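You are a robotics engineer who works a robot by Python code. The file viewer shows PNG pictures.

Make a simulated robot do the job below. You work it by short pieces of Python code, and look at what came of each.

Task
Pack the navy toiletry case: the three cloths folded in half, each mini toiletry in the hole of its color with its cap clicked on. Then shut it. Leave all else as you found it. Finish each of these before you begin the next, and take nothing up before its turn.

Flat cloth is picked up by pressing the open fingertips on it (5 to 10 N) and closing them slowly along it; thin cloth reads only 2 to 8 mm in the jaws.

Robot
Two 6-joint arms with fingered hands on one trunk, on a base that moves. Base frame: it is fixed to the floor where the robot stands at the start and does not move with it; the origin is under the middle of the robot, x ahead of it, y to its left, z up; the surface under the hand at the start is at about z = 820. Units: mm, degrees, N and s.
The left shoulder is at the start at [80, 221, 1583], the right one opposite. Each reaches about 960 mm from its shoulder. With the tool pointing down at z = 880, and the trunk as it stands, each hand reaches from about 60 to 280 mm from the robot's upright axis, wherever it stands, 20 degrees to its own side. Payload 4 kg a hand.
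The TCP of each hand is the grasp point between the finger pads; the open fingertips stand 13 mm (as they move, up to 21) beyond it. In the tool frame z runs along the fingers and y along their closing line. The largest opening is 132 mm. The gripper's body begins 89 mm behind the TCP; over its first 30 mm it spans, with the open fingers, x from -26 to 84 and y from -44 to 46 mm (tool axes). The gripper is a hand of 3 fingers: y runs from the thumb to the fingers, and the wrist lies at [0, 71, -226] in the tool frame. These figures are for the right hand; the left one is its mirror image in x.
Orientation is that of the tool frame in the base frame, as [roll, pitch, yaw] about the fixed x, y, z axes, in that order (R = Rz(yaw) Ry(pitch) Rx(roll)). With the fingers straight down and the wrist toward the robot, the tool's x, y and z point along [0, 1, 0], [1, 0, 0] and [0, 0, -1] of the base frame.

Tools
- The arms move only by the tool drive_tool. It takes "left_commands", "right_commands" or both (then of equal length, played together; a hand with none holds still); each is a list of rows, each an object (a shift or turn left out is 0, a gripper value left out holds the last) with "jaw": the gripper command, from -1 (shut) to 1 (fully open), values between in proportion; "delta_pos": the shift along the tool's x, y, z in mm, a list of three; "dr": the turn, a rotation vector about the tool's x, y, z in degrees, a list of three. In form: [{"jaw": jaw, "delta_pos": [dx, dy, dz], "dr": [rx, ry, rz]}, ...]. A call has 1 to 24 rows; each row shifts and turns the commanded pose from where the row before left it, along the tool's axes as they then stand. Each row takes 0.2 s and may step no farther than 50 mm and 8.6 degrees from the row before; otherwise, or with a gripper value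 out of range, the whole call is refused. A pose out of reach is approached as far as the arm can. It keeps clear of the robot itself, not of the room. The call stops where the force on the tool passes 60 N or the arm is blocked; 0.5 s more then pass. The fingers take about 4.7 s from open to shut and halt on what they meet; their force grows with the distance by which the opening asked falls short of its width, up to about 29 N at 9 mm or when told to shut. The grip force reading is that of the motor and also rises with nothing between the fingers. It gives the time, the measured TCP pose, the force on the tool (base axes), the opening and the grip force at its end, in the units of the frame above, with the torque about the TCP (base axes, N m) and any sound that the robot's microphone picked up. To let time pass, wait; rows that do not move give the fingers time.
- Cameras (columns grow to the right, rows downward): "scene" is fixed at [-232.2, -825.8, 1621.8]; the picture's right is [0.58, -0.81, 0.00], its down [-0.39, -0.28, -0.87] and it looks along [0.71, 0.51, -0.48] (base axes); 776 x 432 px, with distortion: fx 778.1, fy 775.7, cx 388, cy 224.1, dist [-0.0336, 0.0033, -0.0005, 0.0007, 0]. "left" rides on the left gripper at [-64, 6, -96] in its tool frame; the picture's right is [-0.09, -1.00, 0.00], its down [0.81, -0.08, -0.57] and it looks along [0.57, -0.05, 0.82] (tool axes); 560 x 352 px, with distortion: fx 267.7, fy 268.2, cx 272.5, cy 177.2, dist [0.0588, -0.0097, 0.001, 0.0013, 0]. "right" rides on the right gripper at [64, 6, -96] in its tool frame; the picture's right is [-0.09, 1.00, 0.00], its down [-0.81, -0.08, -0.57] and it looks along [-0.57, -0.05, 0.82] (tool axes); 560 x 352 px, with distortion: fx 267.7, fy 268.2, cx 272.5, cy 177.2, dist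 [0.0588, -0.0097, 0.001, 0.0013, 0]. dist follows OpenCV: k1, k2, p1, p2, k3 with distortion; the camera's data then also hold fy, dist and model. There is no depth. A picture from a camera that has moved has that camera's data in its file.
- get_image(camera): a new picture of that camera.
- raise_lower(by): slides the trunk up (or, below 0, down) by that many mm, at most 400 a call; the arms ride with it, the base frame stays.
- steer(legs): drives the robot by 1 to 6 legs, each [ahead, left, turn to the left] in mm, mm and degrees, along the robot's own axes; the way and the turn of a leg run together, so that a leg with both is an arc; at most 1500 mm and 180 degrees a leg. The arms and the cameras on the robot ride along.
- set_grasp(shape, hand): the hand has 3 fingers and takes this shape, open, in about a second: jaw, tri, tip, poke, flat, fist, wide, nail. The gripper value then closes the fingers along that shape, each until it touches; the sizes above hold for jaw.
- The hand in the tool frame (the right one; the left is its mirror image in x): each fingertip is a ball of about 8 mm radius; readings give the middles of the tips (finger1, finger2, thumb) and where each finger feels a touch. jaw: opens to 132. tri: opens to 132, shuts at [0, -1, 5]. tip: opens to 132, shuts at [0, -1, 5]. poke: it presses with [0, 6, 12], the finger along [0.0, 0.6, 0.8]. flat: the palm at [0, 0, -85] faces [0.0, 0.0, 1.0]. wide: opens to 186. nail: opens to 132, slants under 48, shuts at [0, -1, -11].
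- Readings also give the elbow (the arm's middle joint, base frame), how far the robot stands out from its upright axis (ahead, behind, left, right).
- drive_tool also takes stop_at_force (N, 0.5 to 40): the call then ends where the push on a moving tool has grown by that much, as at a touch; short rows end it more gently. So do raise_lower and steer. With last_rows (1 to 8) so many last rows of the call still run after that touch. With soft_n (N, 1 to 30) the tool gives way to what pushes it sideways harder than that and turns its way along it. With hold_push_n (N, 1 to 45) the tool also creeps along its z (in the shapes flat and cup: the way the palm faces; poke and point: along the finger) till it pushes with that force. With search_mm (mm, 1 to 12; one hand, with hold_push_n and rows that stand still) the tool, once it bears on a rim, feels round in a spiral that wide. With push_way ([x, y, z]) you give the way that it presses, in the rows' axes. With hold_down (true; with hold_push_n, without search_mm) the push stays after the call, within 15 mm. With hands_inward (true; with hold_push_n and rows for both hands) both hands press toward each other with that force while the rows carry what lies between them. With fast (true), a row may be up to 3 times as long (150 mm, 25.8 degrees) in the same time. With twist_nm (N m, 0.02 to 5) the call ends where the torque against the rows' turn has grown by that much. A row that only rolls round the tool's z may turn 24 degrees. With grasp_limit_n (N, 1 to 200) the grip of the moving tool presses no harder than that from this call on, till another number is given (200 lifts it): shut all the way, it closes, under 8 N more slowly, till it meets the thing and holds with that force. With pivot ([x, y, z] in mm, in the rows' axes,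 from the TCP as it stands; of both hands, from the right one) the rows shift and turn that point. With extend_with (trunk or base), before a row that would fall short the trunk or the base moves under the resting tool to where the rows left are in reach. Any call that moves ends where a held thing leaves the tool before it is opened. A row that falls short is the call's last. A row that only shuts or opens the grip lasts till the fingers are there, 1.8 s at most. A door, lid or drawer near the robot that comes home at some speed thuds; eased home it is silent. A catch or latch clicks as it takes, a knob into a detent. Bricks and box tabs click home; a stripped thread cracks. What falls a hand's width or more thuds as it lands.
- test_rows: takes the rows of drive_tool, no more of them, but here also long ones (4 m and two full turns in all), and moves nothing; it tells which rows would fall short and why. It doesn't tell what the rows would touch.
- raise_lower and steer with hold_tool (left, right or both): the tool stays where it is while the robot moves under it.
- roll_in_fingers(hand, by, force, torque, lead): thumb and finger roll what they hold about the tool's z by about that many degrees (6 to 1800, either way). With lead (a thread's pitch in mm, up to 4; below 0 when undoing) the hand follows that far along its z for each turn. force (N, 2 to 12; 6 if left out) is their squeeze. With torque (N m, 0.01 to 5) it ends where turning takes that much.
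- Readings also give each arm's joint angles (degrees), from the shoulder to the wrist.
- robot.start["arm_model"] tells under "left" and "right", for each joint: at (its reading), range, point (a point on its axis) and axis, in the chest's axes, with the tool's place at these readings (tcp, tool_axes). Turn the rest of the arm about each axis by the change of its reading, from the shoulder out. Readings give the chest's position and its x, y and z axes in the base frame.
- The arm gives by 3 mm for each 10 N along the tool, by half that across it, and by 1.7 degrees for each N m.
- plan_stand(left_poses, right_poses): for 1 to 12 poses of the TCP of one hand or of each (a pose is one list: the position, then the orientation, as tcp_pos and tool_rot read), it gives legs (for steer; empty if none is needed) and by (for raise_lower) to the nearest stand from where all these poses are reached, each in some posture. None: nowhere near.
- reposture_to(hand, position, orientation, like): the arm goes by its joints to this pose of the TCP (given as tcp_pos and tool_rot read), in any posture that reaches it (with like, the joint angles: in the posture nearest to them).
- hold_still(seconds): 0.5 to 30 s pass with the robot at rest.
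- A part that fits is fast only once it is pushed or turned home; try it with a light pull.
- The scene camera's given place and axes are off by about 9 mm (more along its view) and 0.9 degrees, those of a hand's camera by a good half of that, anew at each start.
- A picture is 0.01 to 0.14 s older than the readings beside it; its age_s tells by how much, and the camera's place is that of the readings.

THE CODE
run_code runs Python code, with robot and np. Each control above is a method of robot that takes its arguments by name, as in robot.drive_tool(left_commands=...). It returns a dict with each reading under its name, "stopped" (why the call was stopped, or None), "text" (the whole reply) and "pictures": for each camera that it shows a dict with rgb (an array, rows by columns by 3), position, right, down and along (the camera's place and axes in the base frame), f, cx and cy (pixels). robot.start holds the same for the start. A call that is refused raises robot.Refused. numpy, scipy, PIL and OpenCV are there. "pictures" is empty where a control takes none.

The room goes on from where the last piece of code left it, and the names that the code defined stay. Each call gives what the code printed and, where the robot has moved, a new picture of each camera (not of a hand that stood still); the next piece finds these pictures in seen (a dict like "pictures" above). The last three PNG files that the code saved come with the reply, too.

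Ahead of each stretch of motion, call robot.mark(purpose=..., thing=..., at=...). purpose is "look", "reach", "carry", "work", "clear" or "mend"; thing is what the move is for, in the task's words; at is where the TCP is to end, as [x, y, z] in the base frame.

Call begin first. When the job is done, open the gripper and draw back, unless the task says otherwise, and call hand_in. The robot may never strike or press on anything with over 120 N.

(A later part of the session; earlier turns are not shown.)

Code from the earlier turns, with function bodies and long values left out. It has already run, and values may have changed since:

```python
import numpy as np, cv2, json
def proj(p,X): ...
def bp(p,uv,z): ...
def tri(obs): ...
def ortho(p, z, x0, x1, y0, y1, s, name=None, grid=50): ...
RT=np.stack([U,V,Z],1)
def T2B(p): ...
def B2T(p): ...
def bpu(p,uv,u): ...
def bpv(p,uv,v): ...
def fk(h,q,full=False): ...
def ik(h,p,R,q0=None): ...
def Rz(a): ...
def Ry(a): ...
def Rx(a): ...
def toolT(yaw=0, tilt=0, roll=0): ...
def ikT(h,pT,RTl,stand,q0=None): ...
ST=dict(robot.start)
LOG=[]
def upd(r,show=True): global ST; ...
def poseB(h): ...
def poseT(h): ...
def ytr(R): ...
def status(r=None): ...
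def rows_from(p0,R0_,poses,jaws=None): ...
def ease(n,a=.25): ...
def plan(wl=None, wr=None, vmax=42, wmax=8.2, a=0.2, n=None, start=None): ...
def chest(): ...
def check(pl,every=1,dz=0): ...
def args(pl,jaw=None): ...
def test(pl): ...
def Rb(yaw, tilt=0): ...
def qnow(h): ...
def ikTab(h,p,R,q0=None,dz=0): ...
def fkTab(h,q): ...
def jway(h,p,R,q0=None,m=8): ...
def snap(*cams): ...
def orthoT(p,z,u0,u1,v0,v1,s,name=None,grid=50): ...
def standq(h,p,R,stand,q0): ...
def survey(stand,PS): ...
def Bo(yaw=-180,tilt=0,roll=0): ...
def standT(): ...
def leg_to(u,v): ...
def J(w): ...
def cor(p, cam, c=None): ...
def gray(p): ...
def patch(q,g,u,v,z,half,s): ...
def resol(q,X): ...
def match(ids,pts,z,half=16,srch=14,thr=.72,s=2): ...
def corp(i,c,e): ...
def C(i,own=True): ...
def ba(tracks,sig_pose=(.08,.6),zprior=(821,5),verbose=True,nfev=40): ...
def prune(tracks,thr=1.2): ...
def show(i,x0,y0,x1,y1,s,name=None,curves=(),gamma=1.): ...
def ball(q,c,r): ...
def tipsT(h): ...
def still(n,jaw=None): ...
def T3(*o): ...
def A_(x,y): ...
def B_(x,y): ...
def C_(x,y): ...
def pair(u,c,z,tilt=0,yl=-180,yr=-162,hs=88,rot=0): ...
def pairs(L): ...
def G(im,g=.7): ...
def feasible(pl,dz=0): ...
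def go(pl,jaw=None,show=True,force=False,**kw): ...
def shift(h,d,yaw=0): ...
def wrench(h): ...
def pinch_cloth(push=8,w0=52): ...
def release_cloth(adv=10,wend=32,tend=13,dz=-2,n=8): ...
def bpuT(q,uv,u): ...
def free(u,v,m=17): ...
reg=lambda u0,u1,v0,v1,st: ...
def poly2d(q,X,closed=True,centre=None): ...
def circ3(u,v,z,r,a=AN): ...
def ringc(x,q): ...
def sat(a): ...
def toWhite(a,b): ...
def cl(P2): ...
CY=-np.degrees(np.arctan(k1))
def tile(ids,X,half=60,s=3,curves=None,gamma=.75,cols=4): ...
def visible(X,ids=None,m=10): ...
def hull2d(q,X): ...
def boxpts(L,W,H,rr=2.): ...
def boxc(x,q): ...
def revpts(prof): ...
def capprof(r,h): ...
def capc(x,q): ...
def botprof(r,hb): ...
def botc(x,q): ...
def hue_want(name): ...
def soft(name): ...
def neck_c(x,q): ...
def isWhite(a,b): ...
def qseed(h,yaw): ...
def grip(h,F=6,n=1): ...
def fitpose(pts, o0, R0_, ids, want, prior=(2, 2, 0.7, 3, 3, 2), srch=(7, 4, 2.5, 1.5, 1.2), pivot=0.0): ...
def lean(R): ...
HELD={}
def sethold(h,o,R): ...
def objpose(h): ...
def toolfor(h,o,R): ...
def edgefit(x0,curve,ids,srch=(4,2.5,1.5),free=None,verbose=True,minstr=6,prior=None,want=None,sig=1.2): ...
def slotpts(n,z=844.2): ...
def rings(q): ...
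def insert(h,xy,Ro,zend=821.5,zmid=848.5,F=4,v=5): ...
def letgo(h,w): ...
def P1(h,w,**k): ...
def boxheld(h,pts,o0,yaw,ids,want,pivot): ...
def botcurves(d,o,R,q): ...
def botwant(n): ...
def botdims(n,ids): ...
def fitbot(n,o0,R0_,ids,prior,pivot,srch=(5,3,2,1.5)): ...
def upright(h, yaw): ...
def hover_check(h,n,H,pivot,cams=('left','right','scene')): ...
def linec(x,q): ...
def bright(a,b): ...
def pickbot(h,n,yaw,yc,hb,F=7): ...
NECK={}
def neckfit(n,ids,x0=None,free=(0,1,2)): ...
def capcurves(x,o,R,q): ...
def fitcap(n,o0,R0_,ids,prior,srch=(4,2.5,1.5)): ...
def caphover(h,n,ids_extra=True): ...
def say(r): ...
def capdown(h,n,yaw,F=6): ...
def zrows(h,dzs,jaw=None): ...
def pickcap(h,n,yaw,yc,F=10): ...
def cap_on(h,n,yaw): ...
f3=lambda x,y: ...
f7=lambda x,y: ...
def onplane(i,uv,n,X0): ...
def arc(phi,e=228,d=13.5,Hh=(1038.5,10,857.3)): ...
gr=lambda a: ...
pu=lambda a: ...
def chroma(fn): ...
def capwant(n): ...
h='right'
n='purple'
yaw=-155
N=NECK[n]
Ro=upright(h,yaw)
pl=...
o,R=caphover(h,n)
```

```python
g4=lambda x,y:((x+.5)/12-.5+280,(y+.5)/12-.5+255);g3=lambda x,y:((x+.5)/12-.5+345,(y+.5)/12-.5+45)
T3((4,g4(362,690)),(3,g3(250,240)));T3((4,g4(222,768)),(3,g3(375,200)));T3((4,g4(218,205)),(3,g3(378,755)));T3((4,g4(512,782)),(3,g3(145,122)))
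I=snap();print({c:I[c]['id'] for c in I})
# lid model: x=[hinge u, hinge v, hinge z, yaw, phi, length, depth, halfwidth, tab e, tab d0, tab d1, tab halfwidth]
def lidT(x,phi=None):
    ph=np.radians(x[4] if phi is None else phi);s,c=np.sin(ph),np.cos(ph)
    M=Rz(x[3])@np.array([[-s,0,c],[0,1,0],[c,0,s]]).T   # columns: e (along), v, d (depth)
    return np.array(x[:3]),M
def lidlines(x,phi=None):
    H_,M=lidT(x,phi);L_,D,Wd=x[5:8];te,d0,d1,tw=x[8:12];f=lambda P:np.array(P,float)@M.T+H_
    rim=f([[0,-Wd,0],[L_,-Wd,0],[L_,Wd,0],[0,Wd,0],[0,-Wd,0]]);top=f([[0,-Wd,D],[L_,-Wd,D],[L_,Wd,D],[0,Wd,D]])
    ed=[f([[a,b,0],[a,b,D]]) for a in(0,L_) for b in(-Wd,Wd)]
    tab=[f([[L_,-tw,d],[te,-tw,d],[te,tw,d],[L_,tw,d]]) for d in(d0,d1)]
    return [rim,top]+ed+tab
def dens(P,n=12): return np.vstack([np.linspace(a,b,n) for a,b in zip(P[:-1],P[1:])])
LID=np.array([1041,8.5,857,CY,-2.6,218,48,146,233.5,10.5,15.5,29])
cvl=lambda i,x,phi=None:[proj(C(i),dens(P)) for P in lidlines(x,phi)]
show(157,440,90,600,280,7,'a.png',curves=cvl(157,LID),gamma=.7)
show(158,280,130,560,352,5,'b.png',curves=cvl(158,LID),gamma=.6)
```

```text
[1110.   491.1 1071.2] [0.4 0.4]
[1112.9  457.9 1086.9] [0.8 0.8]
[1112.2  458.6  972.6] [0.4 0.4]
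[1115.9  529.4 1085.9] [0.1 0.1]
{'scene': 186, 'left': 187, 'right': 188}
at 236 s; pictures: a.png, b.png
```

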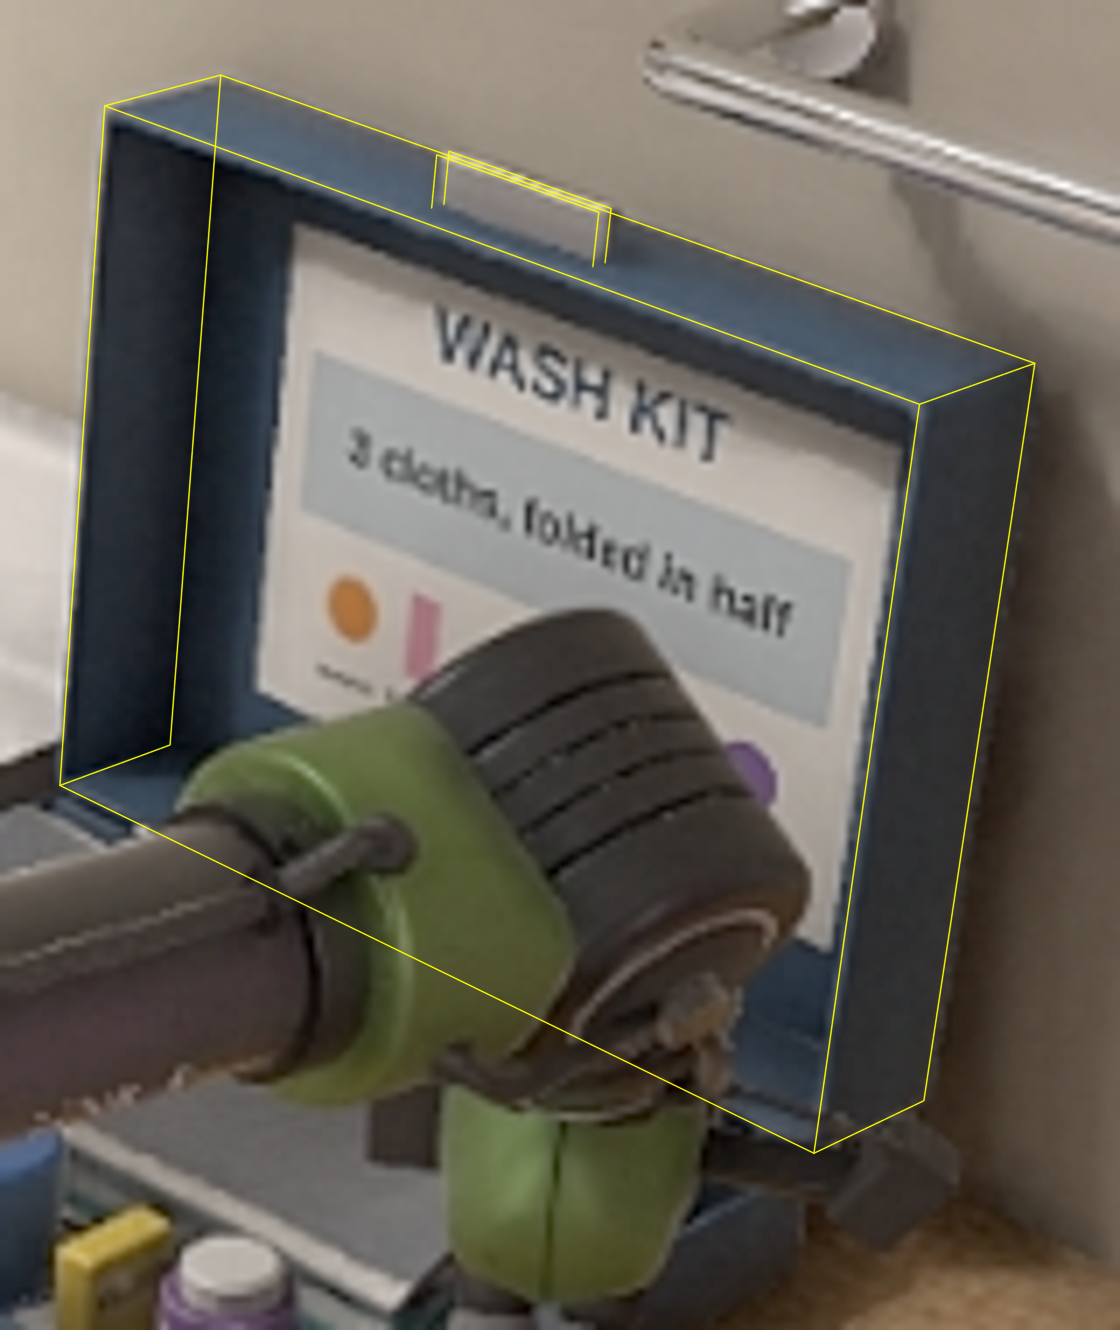

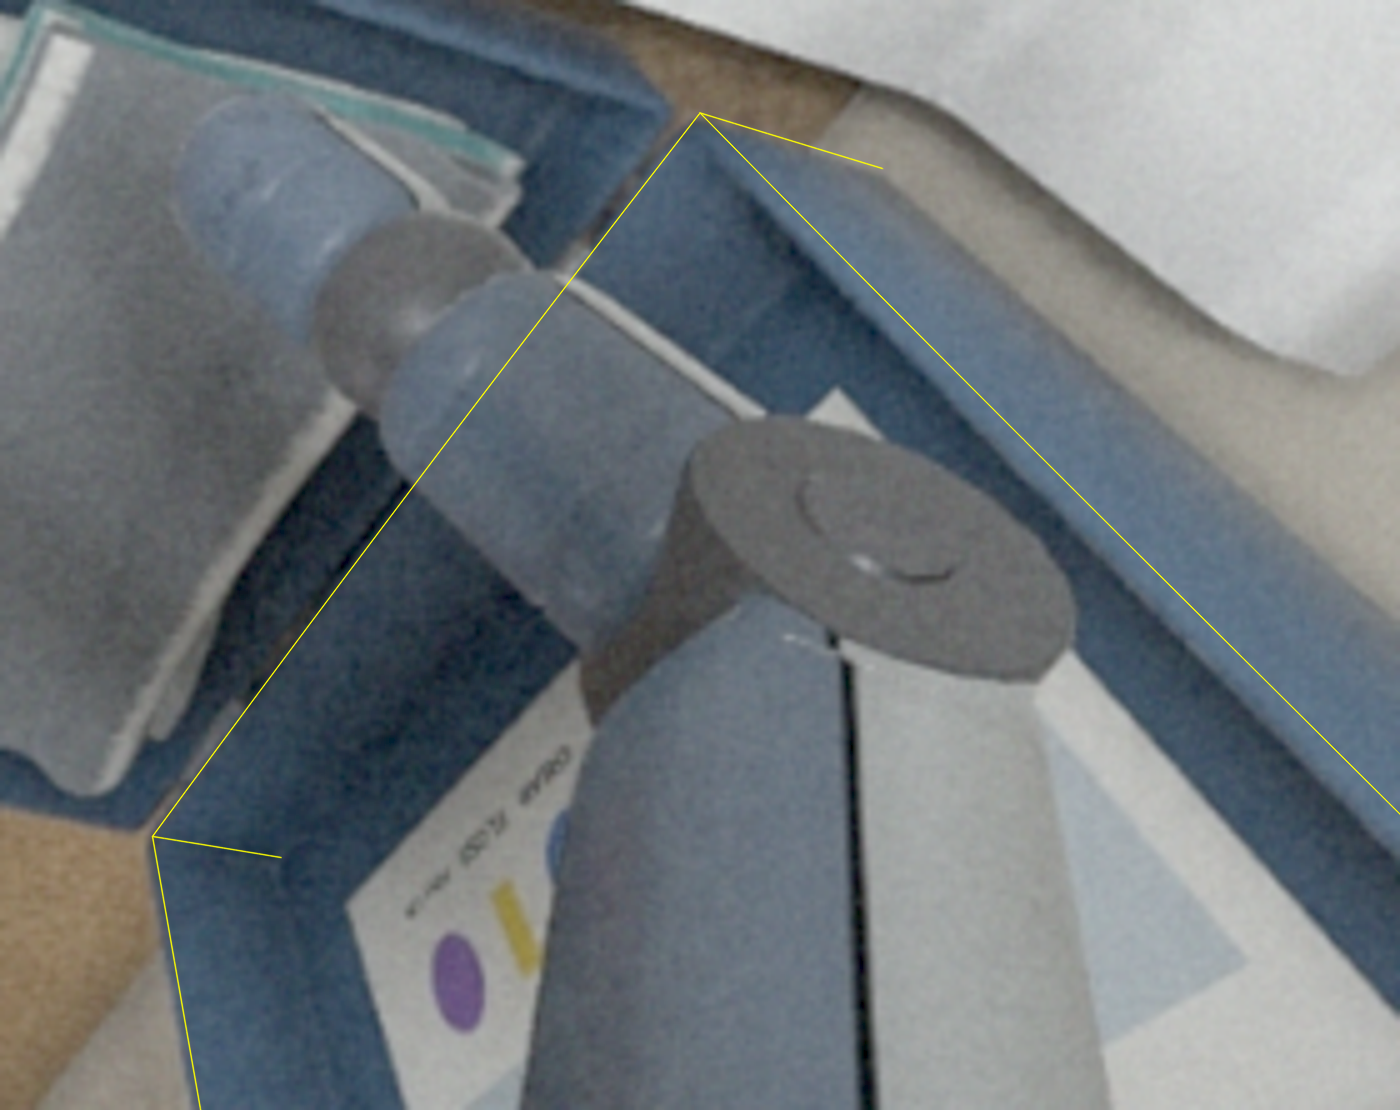

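```python
print('flange',onplane(186,(557,89),[1,0,0],[1110,0,0]), 'pic7',onplane(7,(326,349),[1,0,0],[1110,0,0]))
T3((3,(557,89)),(7,(326,349)))
for u in(1035,1045,1055):print('rail end',onplane(186,(533.5,98),[1,0,0],[u,0,0]))
print('shadow corner',onplane(186,(467,24),[1,0,0],[1116,0,0]))
p,Rr=poseT('right');pl_,Rl=poseT('left')
pl=plan(wr=[(p+[0,0,32],Rr),(p+[-12,-70,66],Bo(-162)),([815,-270,975],Bo(-171))],
        wl=[(pl_+[8,-6,24],Bo(-169,1)),([945,115,1108],Bo(-175,5)),([1056,17,1124],Bo(-182,6))])
check(pl)
show(186,300,10,440,190,7,'a.png',gamma=.7)
```

```text
flange [1110.   -51.6 1146. ] pic7 [1110.   -59.8 1140. ]
[1105.2  -57.1 1143.9] [4.6 4.6]
rail end [1035.   -55.9 1148.1]
rail end [1045.   -48.4 1143.7]
rail end [1055.   -41.  1139.3]
shadow corner [1116.   182.5 1222.5]
left 9 rows
   0 [ 871.8  182.7 1022.5] [   9.3   13.7  119.6  -14.5  -94.8 -163.9] err 0.0 elbow [ 531.  221. 1040.] wrist [ 800.  168. 1247.]
   1 [ 884.4  172.3 1048.8] [   8.4   17.4  119.4  -14.4  -97.  -164.9] err 0.0 elbow [ 552.  214. 1049.] wrist [ 808.  160. 1272.]
   2 [ 905.7  152.2 1078.3] [   6.5   22.6  117.   -14.7  -98.4 -165.6] err 0.0 elbow [ 581.  202. 1064.] wrist [ 824.  142. 1300.]
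   3 [ 931.2  127.9 1101.4] [   4.4   27.7  112.8  -15.1  -98.  -165.8] err 0.0 elbow [ 607.  188. 1081.] wrist [ 844.  120. 1321.]
   4 [ 956.9  104.2 1111.3] [   2.7   31.7  107.3  -15.2  -95.7 -165.6] err 0.0 elbow [ 625.  176. 1096.] wrist [ 867.   99. 1330.]
   5 [ 984.1   79.8 1117.3] [   1.2   35.9  100.4  -15.1  -92.9 -165.3] err 0.0 elbow [ 644.  163. 1114.] wrist [ 893.   77. 1335.]
   6 [1013.4   54.  1121.7] [  -0.1   40.4   92.4  -14.9  -89.2 -164.8] err 0.0 elbow [ 662.  150. 1135.] wrist [ 921.   53. 1339.]
   7 [1042.2   29.  1123.8] [  -1.3   45.    83.6  -14.8  -84.8 -164.2] err 0.0 elbow [ 678.  138. 1157.] wrist [ 949.   31. 1341.]
   8 [1056.   17. 1124.] [  -1.8   47.3   79.   -14.7  -82.4 -163.9] err 0.0 elbow [ 686.  132. 1169.] wrist [ 962.   20. 1341.]
right 9 rows
   0 [844.8 -96.5 911.5] [-25.   24.8  82.5  14.  -69.7 158.9] err 0.0 elbow [ 444. -153. 1072.] wrist [ 781. -126. 1137.]
   1 [ 844.2 -100.2  933.3] [-24.7  25.3  85.4  13.1 -72.8 160.7] err 0.0 elbow [ 447. -154. 1073.] wrist [ 779. -129. 1159.]
   2 [ 840.4 -122.   945.9] [-22.7  25.   88.2  12.8 -75.1 161.6] err 0.0 elbow [ 445. -161. 1072.] wrist [ 775. -148. 1172.]
   3 [ 835.3 -151.8  954.4] [-19.7  24.4  90.5  13.1 -77.  161.5] err 0.0 elbow [ 442. -171. 1070.] wrist [ 769. -175. 1180.]
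   4 [ 830.8 -178.1  961. ] [-17.   24.1  92.2  13.2 -78.4 161.5] err 0.0 elbow [ 440. -180. 1069.] wrist [ 763. -199. 1187.]
   5 [ 826.3 -204.1  966.9] [-14.4  23.9  93.5  13.4 -79.5 161.6] err 0.0 elbow [ 439. -188. 1069.] wrist [ 758. -222. 1193.]
   6 [ 821.7 -231.3  971.7] [-11.6  23.9  94.4  13.6 -80.5 161.4] err 0.0 elbow [ 437. -197. 1069.] wrist [ 753. -246. 1197.]
   7 [ 817.2 -257.5  974.4] [ -8.8  23.9  94.8  13.9 -81.  161. ] err 0.0 elbow [ 436. -206. 1069.] wrist [ 748. -270. 1200.]
   8 [ 815. -270.  975.] [ -7.5  24.   94.9  14.1 -81.2 160.8] err 0.0 elbow [ 435. -210. 1069.] wrist [ 745. -281. 1201.]
at 236 s; pictures: a.png
```

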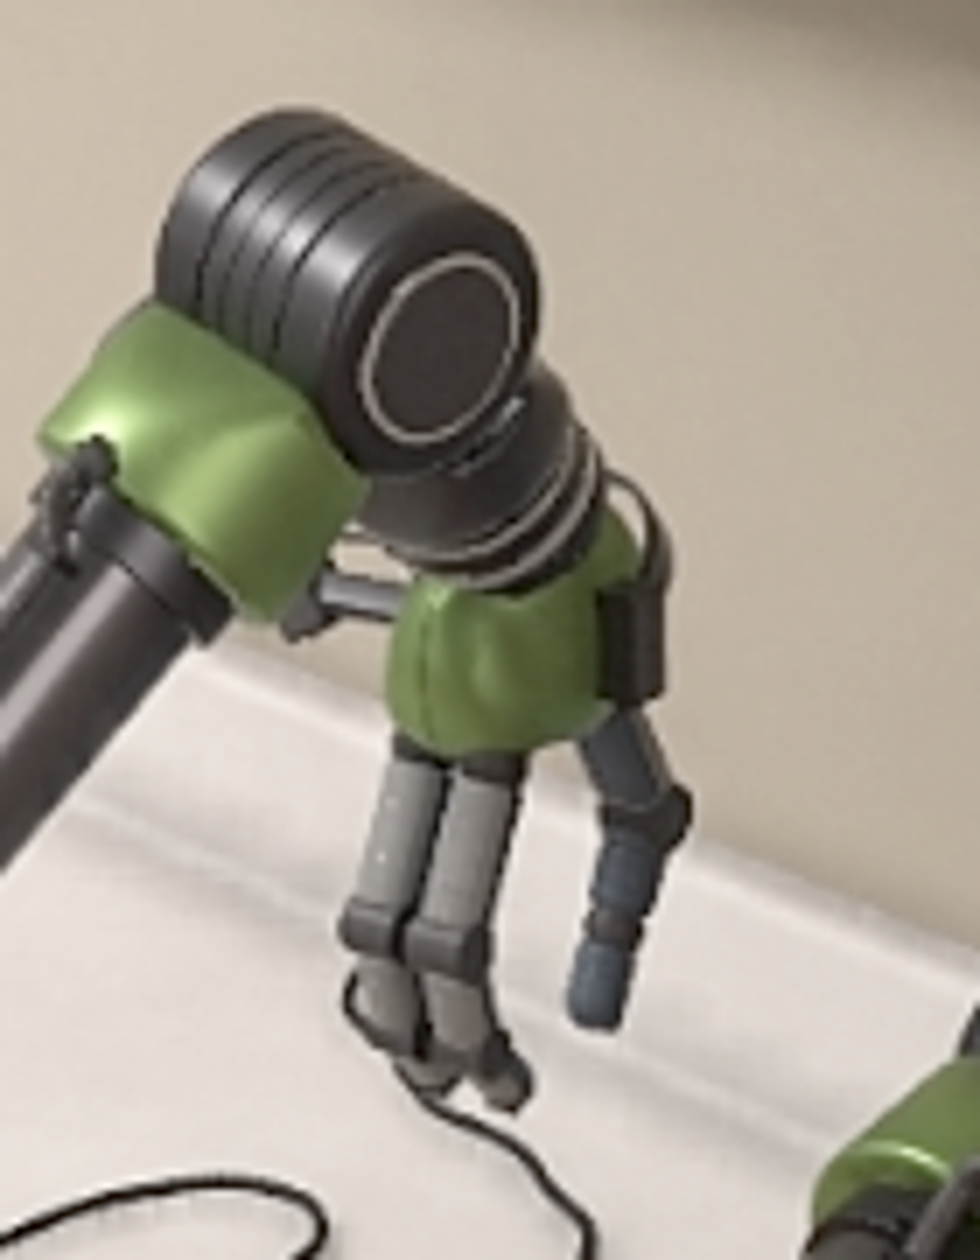

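```python
def tooluv(i,uv,xpl):
    L_=LOG[i];p,R=L_['pose'];p=RT.T@p;R=RT.T@R;X=onplane(i,uv,R[:,0],p+R[:,0]*xpl);return R.T@(X-p)
# right camera, w=20 (161) and w=42.6 (159): thumb knuckle disc, finger knuckle disc
for i,pts in((161,dict(thumb_c=(103,243),thumb_out=(68,262),thumb_in=(138,226),tdist_c=(197,186))),(159,dict(thumb_c=(74,254),thumb_out=(37,271),thumb_in=(111,237)))):
    for k,uv in pts.items(): print(i,k,[tooluv(i,uv,xp).round(1) for xp in(9,11)])
for i,pts in((161,dict(f_c=(446,184),f_out=(490,190),f_in=(404,178),fd_c=(363,133),fd_out=(387,134))),(159,dict(f_c=(482,189),f_out=(529,196),f_in=(437,182),fd_c=(391,133)))):
    for k,uv in pts.items(): print(i,k,[tooluv(i,uv,xp).round(1) for xp in(21,23)])
show(161,0,100,560,352,3,'a.png',gamma=.6)
```

```text
161 thumb_c [array([  9. , -48.5, -42.9]), array([ 11. , -46.4, -44.9])]
161 thumb_out [array([  9. , -54.9, -48.8]), array([ 11. , -52.6, -50.6])]
161 thumb_in [array([  9. , -40.7, -37. ]), array([ 11. , -38.9, -39.2])]
161 tdist_c [array([  9. , -26.7, -18.4]), array([ 11. , -25.4, -21.2])]
159 thumb_c [array([  9. , -54.9, -46.2]), array([ 11. , -52.6, -48. ])]
159 thumb_out [array([  9. , -61.7, -51. ]), array([ 11. , -59.2, -52.6])]
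159 thumb_in [array([  9. , -47.1, -40.7]), array([ 11. , -45.2, -42.8])]
161 f_c [array([ 21. ,  44.9, -43.4]), array([ 23. ,  43.2, -45.9])]
161 f_out [array([ 21. ,  52.5, -46.8]), array([ 23. ,  50.5, -49.1])]
161 f_in [array([ 21. ,  36.7, -39.7]), array([ 23. ,  35.4, -42.3])]
161 fd_c [array([ 21. ,  33.7, -12.5]), array([ 23. ,  32.5, -16.4])]
161 fd_out [array([ 21. ,  40.8, -15. ]), array([ 23. ,  39.2, -18.7])]
159 f_c [array([ 21. ,  51.6, -46. ]), array([ 23. ,  49.6, -48.3])]
159 f_out [array([ 21. ,  58.8, -49.4]), array([ 23. ,  56.5, -51.6])]
159 f_in [array([ 21. ,  43.8, -42.2]), array([ 23. ,  42.1, -44.7])]
159 fd_c [array([ 21. ,  42.5, -14.2]), array([ 23. ,  40.9, -18. ])]
at 236 s; pictures: a.png
```

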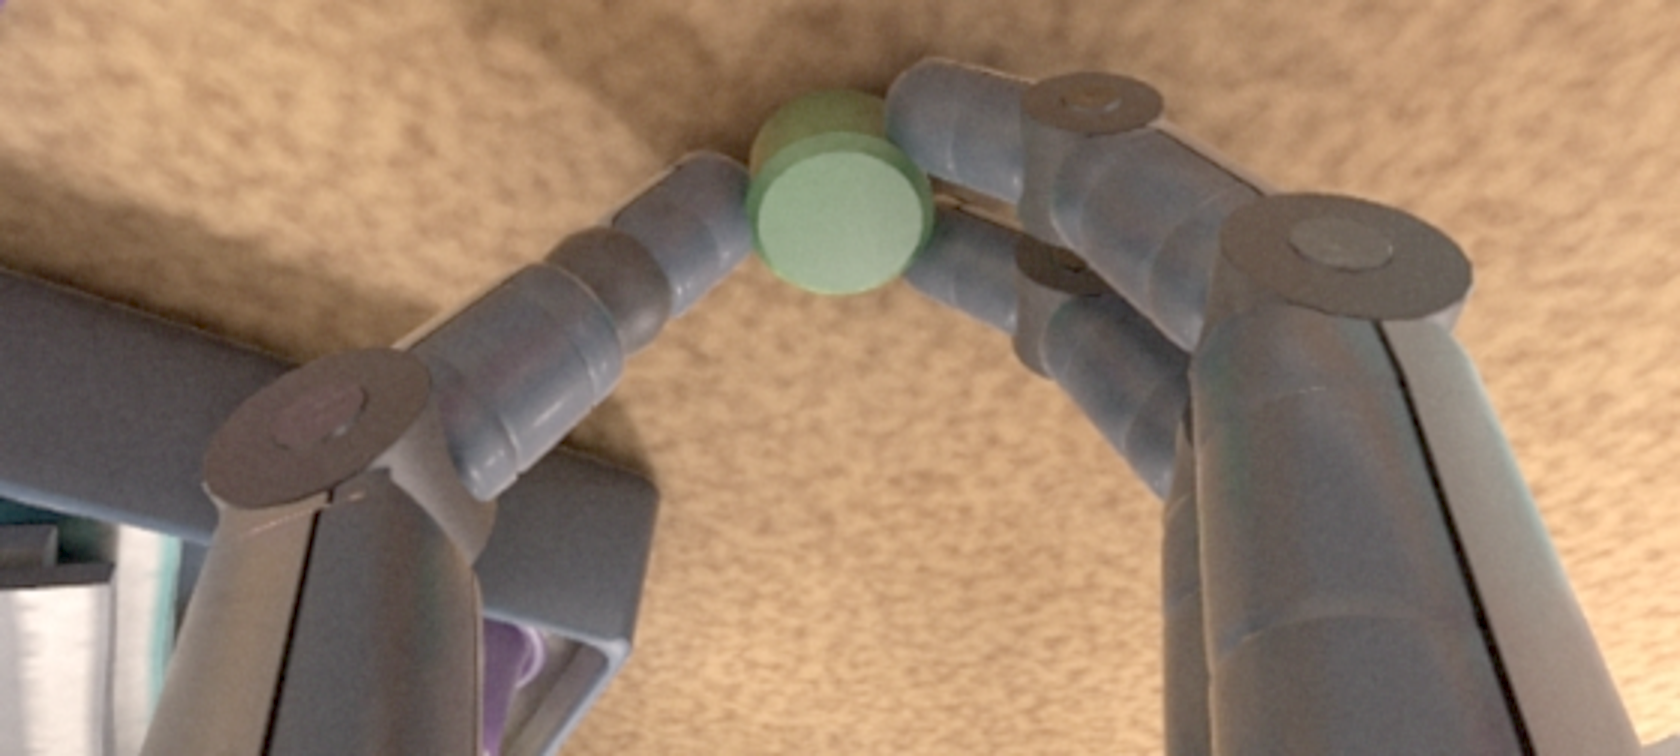

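```python
def lidpt(e,v,d,phi=None,x=None):
    H_,M=lidT(LID if x is None else x,phi);return H_+M@[e,v,d]
def Rlid(t): return Rz(LID[3])@Bo(-180,t)
def by_thumb(X,t,w): R=Rlid(t);return X-R@[0,-(w/2+8.5),3.5],R
def by_fing(X,t,w): R=Rlid(t);return X-R@[0,(w/2+7.7),5],R
def inlid(X,phi=None):
    H_,M=lidT(LID,phi);return np.linalg.solve(M,np.array(X)-H_)
hov=by_thumb(lidpt(228.5,8,26)+[-4,0,32],12,22);print(hov[0],'thumb knuckle u',(hov[0]+hov[1]@[0,-48,-44])[0]+10)
p,Rr=poseT('right');pl_,Rl=poseT('left')
pl=plan(wr=[(p+[0,0,32],Rr),(p+[-12,-70,66],Bo(-162)),([815,-270,975],Bo(-171))],
        wl=[(pl_+[8,-6,24],Bo(-169,1)),([945,115,1108],Bo(-175,7)),hov],vmax=38,a=.28)
for rw in pl['left']['rows']: rw['jaw']=J(22)
robot.mark(purpose="reach",thing="lid of the toiletry case",at=list(T2B(hov[0])))
assert feasible(pl)
r=upd(robot.drive_tool(left_commands=pl['left']['rows'],right_commands=pl['right']['rows']))
I=snap();print({c:I[c]['id'] for c in I},ST['left_fingertips'])
show(I['left']['id'],140,0,420,260,5,'a.png',curves=cvl(I['left']['id'],LID),gamma=.7)
show(I['right']['id'],100,60,460,352,4,'b.png',gamma=.7)
```

```text
[1053.8   15.9 1115.5] thumb knuckle u 1101.5799473538061
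  left 10 rows, err 0.0 margins [ 98.  79.  27. 147.  17.   6.] step 7 low elbow [ 528.  222. 1039.] end q [  -3.   43.   85.  -17.  -78. -163.]
  right 10 rows, err 0.0 margins [ 82.  90.  52. 150.  34.  10.] step 3 low elbow [ 438. -192. 1069.] end q [ -8.  24.  95.  14. -81. 161.]
t 238.6 stopped: None
  left T [1053.4   15.  1115.6] ytr [178.  -11.8  -0.2] F [-0.1 -0.4  0. ] w 21.4 g 0.1 q [  -2.6   42.1   86.1  -16.8  -78.7 -163.4]
  right T [ 814.3 -270.5  974.9] ytr [-170.9   -0.1   -0.1] F [0.4 1.  0.2] w 45.9 g 0.0 q [ -7.7  23.3  96.4  14.1 -81.7 160.9]
{'scene': 189, 'left': 190, 'right': 191} [[-12.2, 18.8, 5.4], [12.5, 19.7, 4.5], [-0.3, -20.8, 4.6]]
at 239 s; pictures: scene, right, left, a.png, b.png
```

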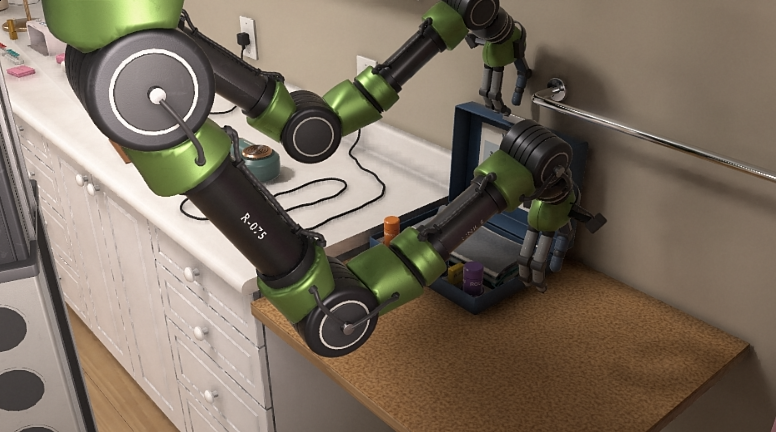

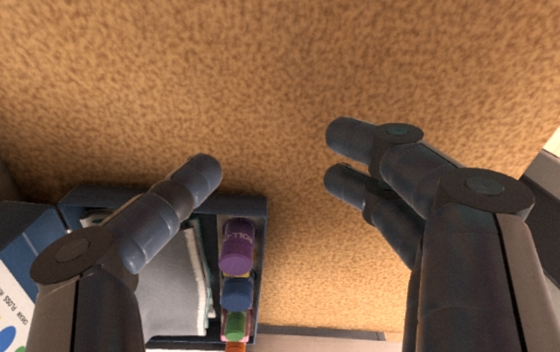

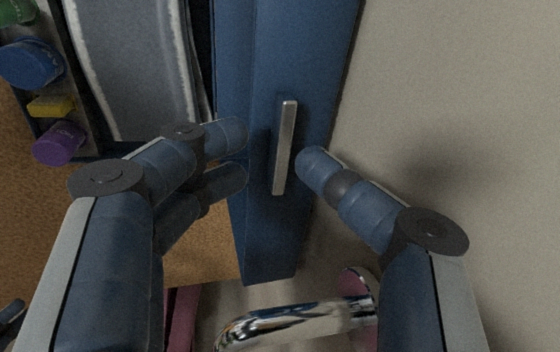

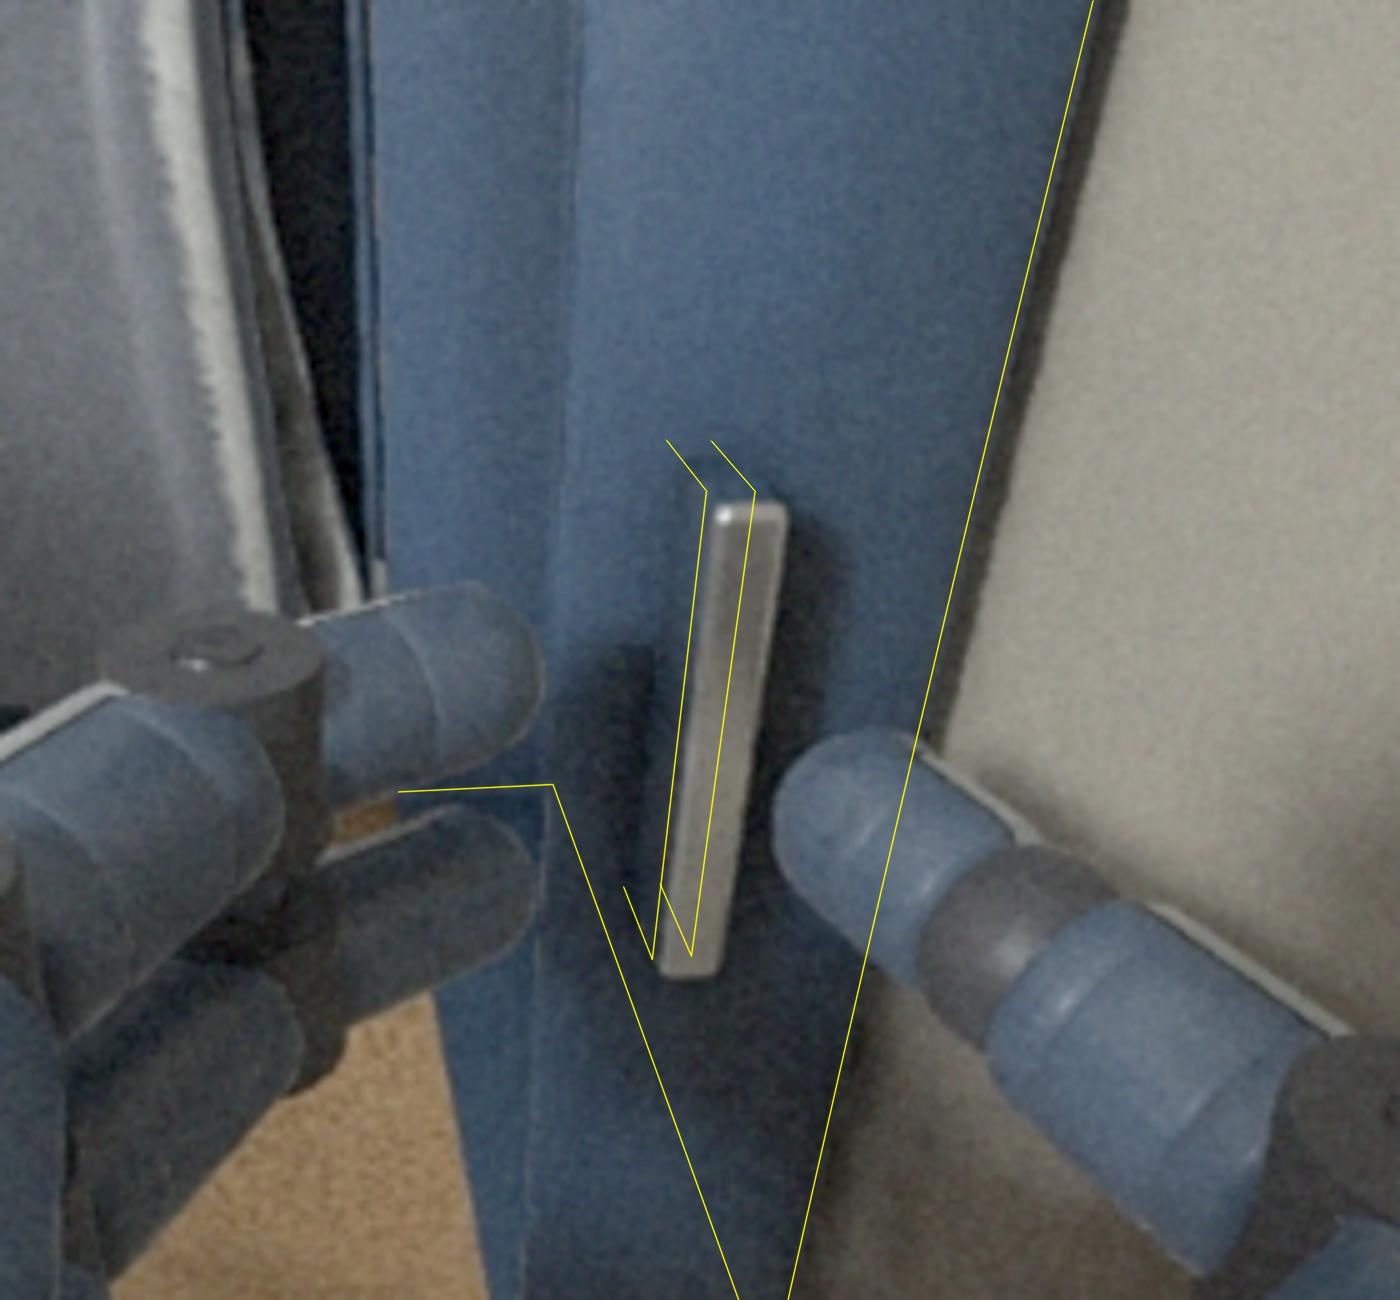

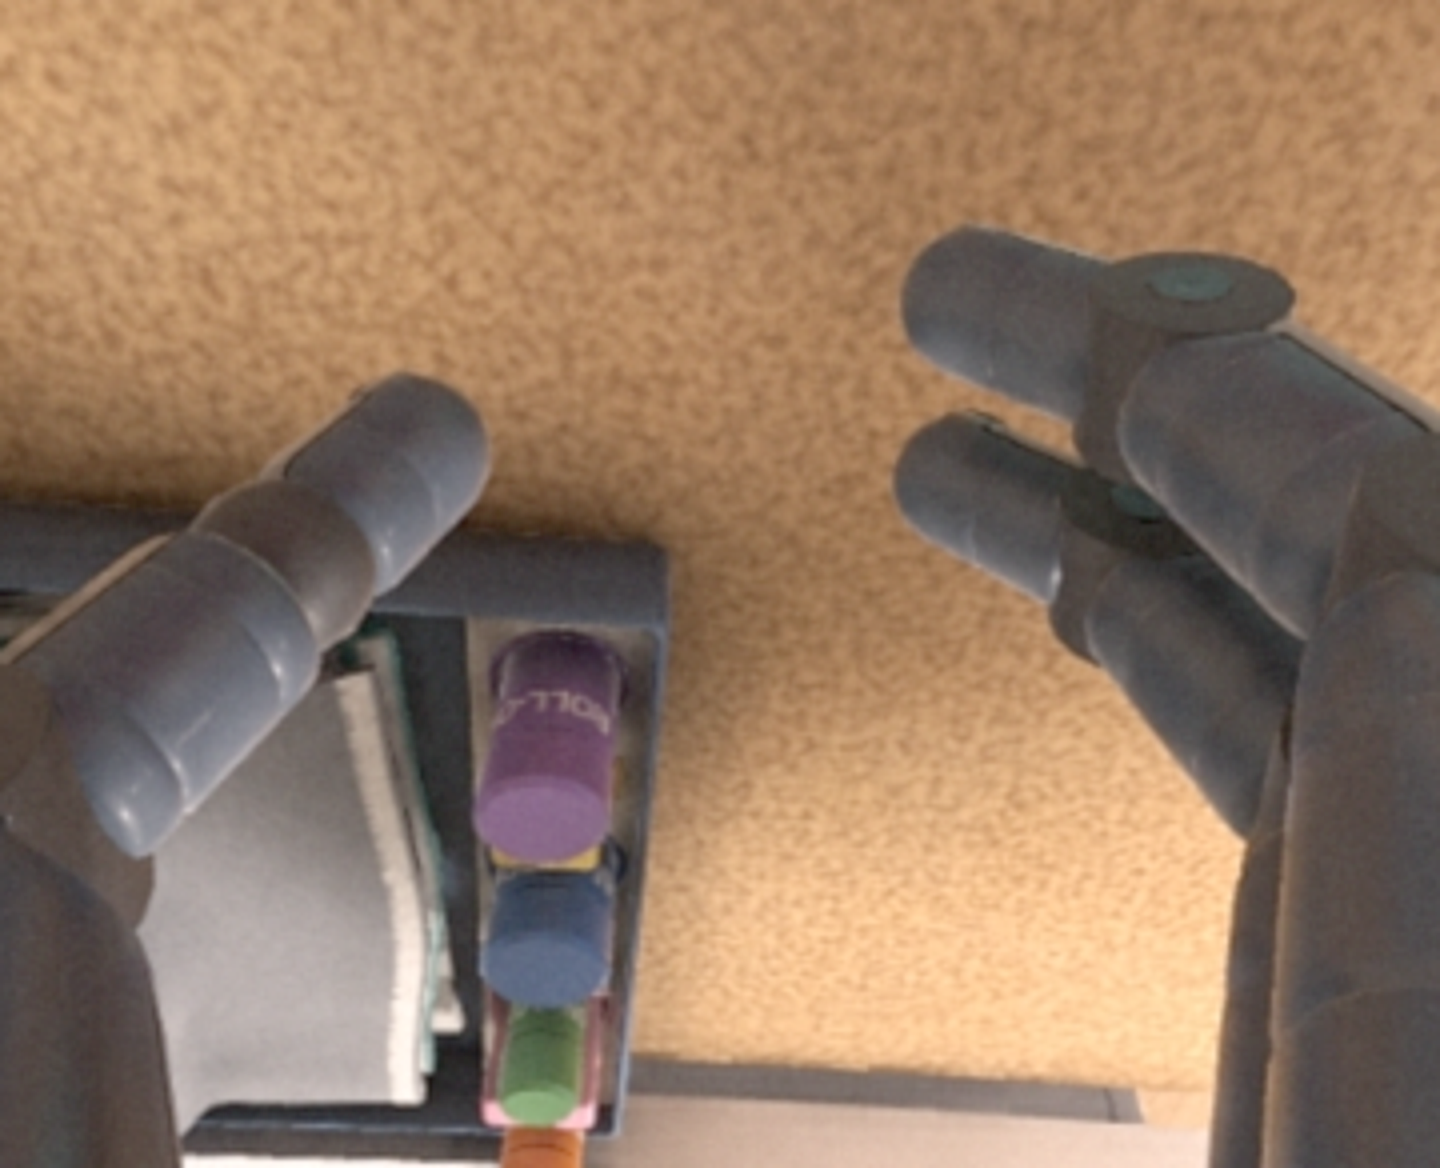

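```python
a5=lambda x,y:((x+.5)/5-.5+140,(y+.5)/5-.5);s7=lambda x,y:((x+.5)/7-.5+440,(y+.5)/7-.5+90)
for nm,a,b in(('TL front',(714,503),(443,153)),('TR front',(659,978),(606,208)),('TR back',(716,978),(621,205))):
    X=T3((190,a5(*a)),(157,s7(*b)));print(nm,inlid(X))
print('lid corners');print(inlid(T3((190,(243,285)),(157,s7(921,405)))),inlid(T3((190,(294,277)),(157,s7(1036,363)))))
for uv in((714,503),(787,503),(659,978),(716,978)):print(inlid(onplane(190,a5(*uv),lidT(LID)[1][:,0],lidpt(234.5,0,0))))
show(190,200,240,420,352,6,'a.png',gamma=.7);show(157,490,70,590,135,13,'b.png',gamma=.7)
```

```text
[1064.    35.5 1090.2] [0.2 0.2]
TL front [233.9  27.8  11.5]
[1061.8  -23.1 1091.2] [0. 0.]
TR front [235.  -30.9  11.2]
[1068.6  -23.5 1090.8] [0.7 0.7]
TR back [234.9 -31.1  18. ]
lid corners
[1046.6 -138.  1074.3] [0. 0.]
[1094.3 -139.8 1072.8] [0.3 0.3]
[ 217.6 -146.2    0.7] [ 218.2 -146.4   48.5]
[234.5  28.1  11.1]
[234.5  28.2  18.7]
[234.5 -31.3  11.4]
[234.5 -32.1  18.8]
at 239 s; pictures: a.png, b.png
```

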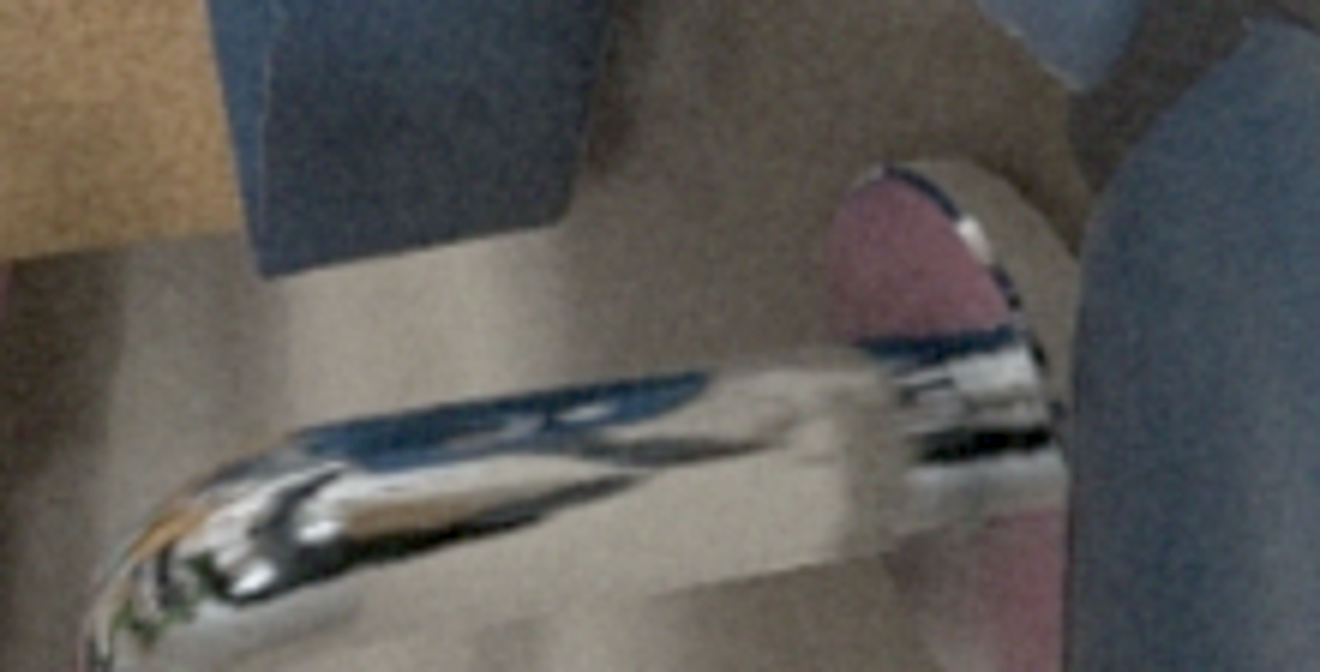

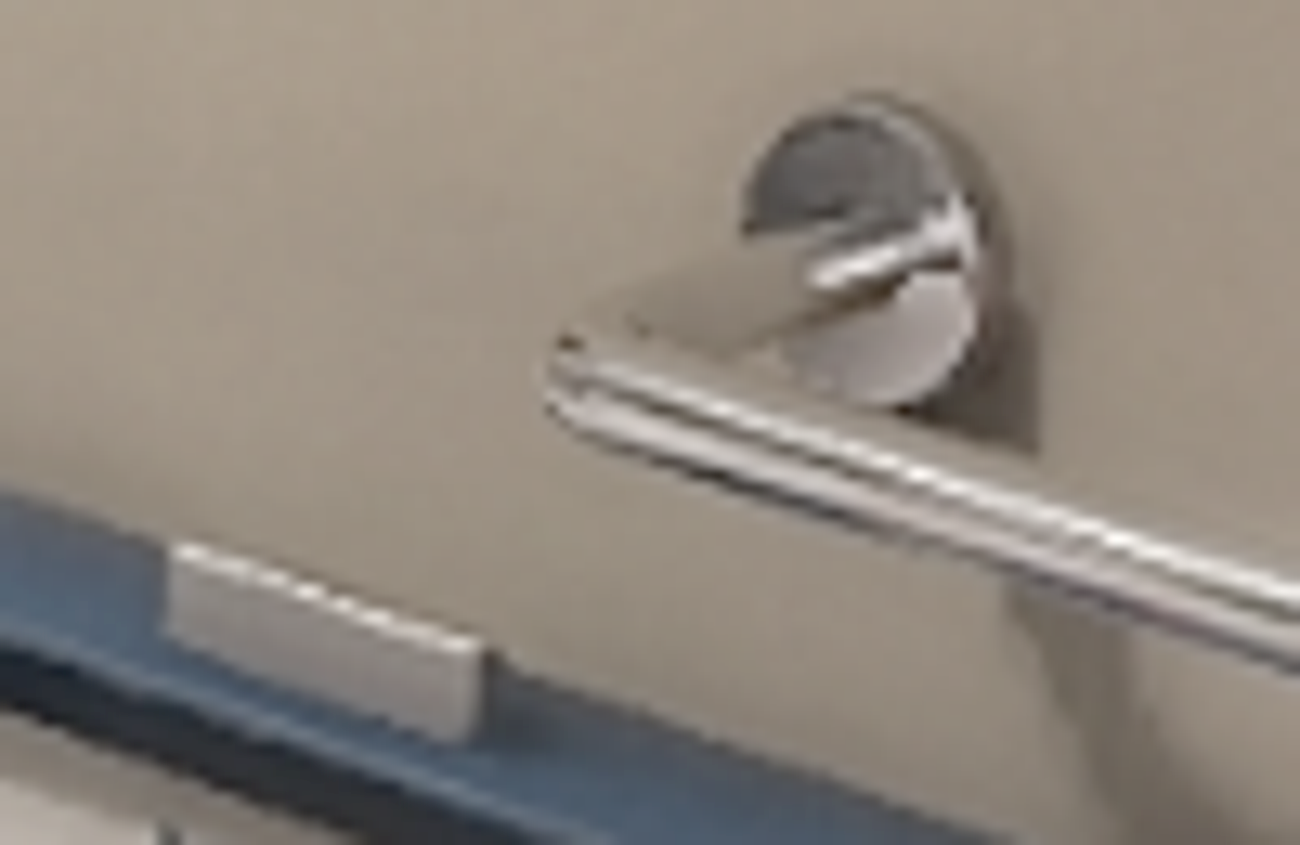

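```python
Xf=T3((190,(357.2,313)),(157,(555.5,89.4)));wall=Xf[0]+7;print('wall',wall)
LID[6]=48.5;LID[8:12]=[234.5,11.2,19,29.5]
print('thumb now',inlid(poseT('left')[0]+poseT('left')[1]@ST['left_fingertips'][2]))
W0=27
def by_thumb(X,t,w): R=Rlid(t);return X-R@[0,-(w/2+9.3),4],R
def by_fing(X,t,w): R=Rlid(t);return X-R@[0,(w/2+8.2),5],R
tg=by_thumb(lidpt(228.3,6,29),16,W0);ku=(tg[0]+tg[1]@[0,-50,-45])[0]+10
print(tg[0],'knuckle u',ku,'fingers',inlid(tg[0]+tg[1]@[0,W0/2+8.2,5]))
assert ku<wall-3
robot.mark(purpose="reach",thing="lid of the toiletry case",at=list(T2B(tg[0])))
pl=P1('left',[(tg[0]+[0,0,16],tg[1]),tg],vmax=9,wmax=3)
for rw in pl['left']['rows']: rw['jaw']=J(W0)
assert feasible(pl)
r=upd(robot.drive_tool(left_commands=pl['left']['rows'],stop_at_force=4))
def tipsL(phi=None):
    p,R=poseT('left');return np.array([inlid(p+R@t,phi) for t in ST['left_fingertips']])
print(tipsL())
i=snap('left')['left']['id'];show(i,140,40,420,260,5,'a.png',curves=cvl(i,LID),gamma=.7)
```

```text
[1097.3  -57.7 1150.6] [0.8 0.8]
wall 1104.2767579159324
thumb now [259.6   7.2  21.7]
[1057.5   13.9 1081.3] knuckle u 1103.1400677620568 fingers [213.2   6.  -12.9]
Traceback (most recent call last):
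  File "code107", line 10, in <module>
    assert ku<wall-3
           ^^^^^^^^^
AssertionError
at 239 s; pictures: none, as the robot has not moved
```

```python
tg=by_thumb(lidpt(228.3,6,28.7),21,W0);ku=(tg[0]+tg[1]@[0,-50,-45])[0]+10
print(tg[0],'knuckle u',ku,'fingers',inlid(tg[0]+tg[1]@[0,W0/2+8.2,5]))
assert ku<wall-4
robot.mark(purpose="reach",thing="lid of the toiletry case",at=list(T2B(tg[0])))
pl=P1('left',[(tg[0]+[0,0,19],Rlid(20)),tg],vmax=9,wmax=3)
for p,R in pl['left']['poses']: print(inlid(p+R@[0,-22.8,4]),inlid(p+R@[0,21.7,5]),round((p+R@[0,-50,-45])[0]+10,1))
for rw in pl['left']['rows']: rw['jaw']=J(W0)
assert feasible(pl)
r=upd(robot.drive_tool(left_commands=pl['left']['rows'],stop_at_force=4))
def tipsL(phi=None):
    p,R=poseT('left');return np.array([inlid(p+R@t,phi) for t in ST['left_fingertips']])
print(tipsL())
i=snap('left')['left']['id'];show(i,140,40,420,260,5,'a.png',curves=cvl(i,LID),gamma=.7)
```

```text
[1057.5   13.9 1079.3] knuckle u 1098.0365792178673 fingers [209.6   6.  -11.7]
[257.8   6.6  25.2] [244.2   6.6 -17.2] 1102.6
[252.1   6.1  27.3] [236.    6.1 -14.2] 1101.2
[245.   6.  28.] [226.9   6.  -12.7] 1099.0
[235.3   6.   28.4] [216.8   6.  -12.1] 1098.4
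[228.3   6.   28.7] [209.6   6.  -11.7] 1098.0
  left 5 rows, err 0.0 margins [103.  83.  58. 143.  39.   9.] step 4 low elbow [ 631.  144. 1109.] end q [  -4.   35.   89.  -21.  -66. -160.]
t 240.6 stopped: None
  left T [1058.5   14.4 1079.7] ytr [178.1 -21.2   0.2] F [-0.1  0.3 -0.4] w 26.7 g 0.0 q [  -3.5   34.2   89.8  -20.9  -66.  -160. ]
  right T [ 814.4 -270.5  974.7] ytr [-170.9   -0.1   -0.1] F [ 0.4  1.  -0.1] w 45.9 g 0.1 q [ -7.7  23.3  96.3  14.  -81.7 160.9]
[[209.4  18.1 -10.4]
 [209.4  -5.6 -10.1]
 [228.6   6.5  30.2]]
at 241 s; pictures: scene, left, a.png
```

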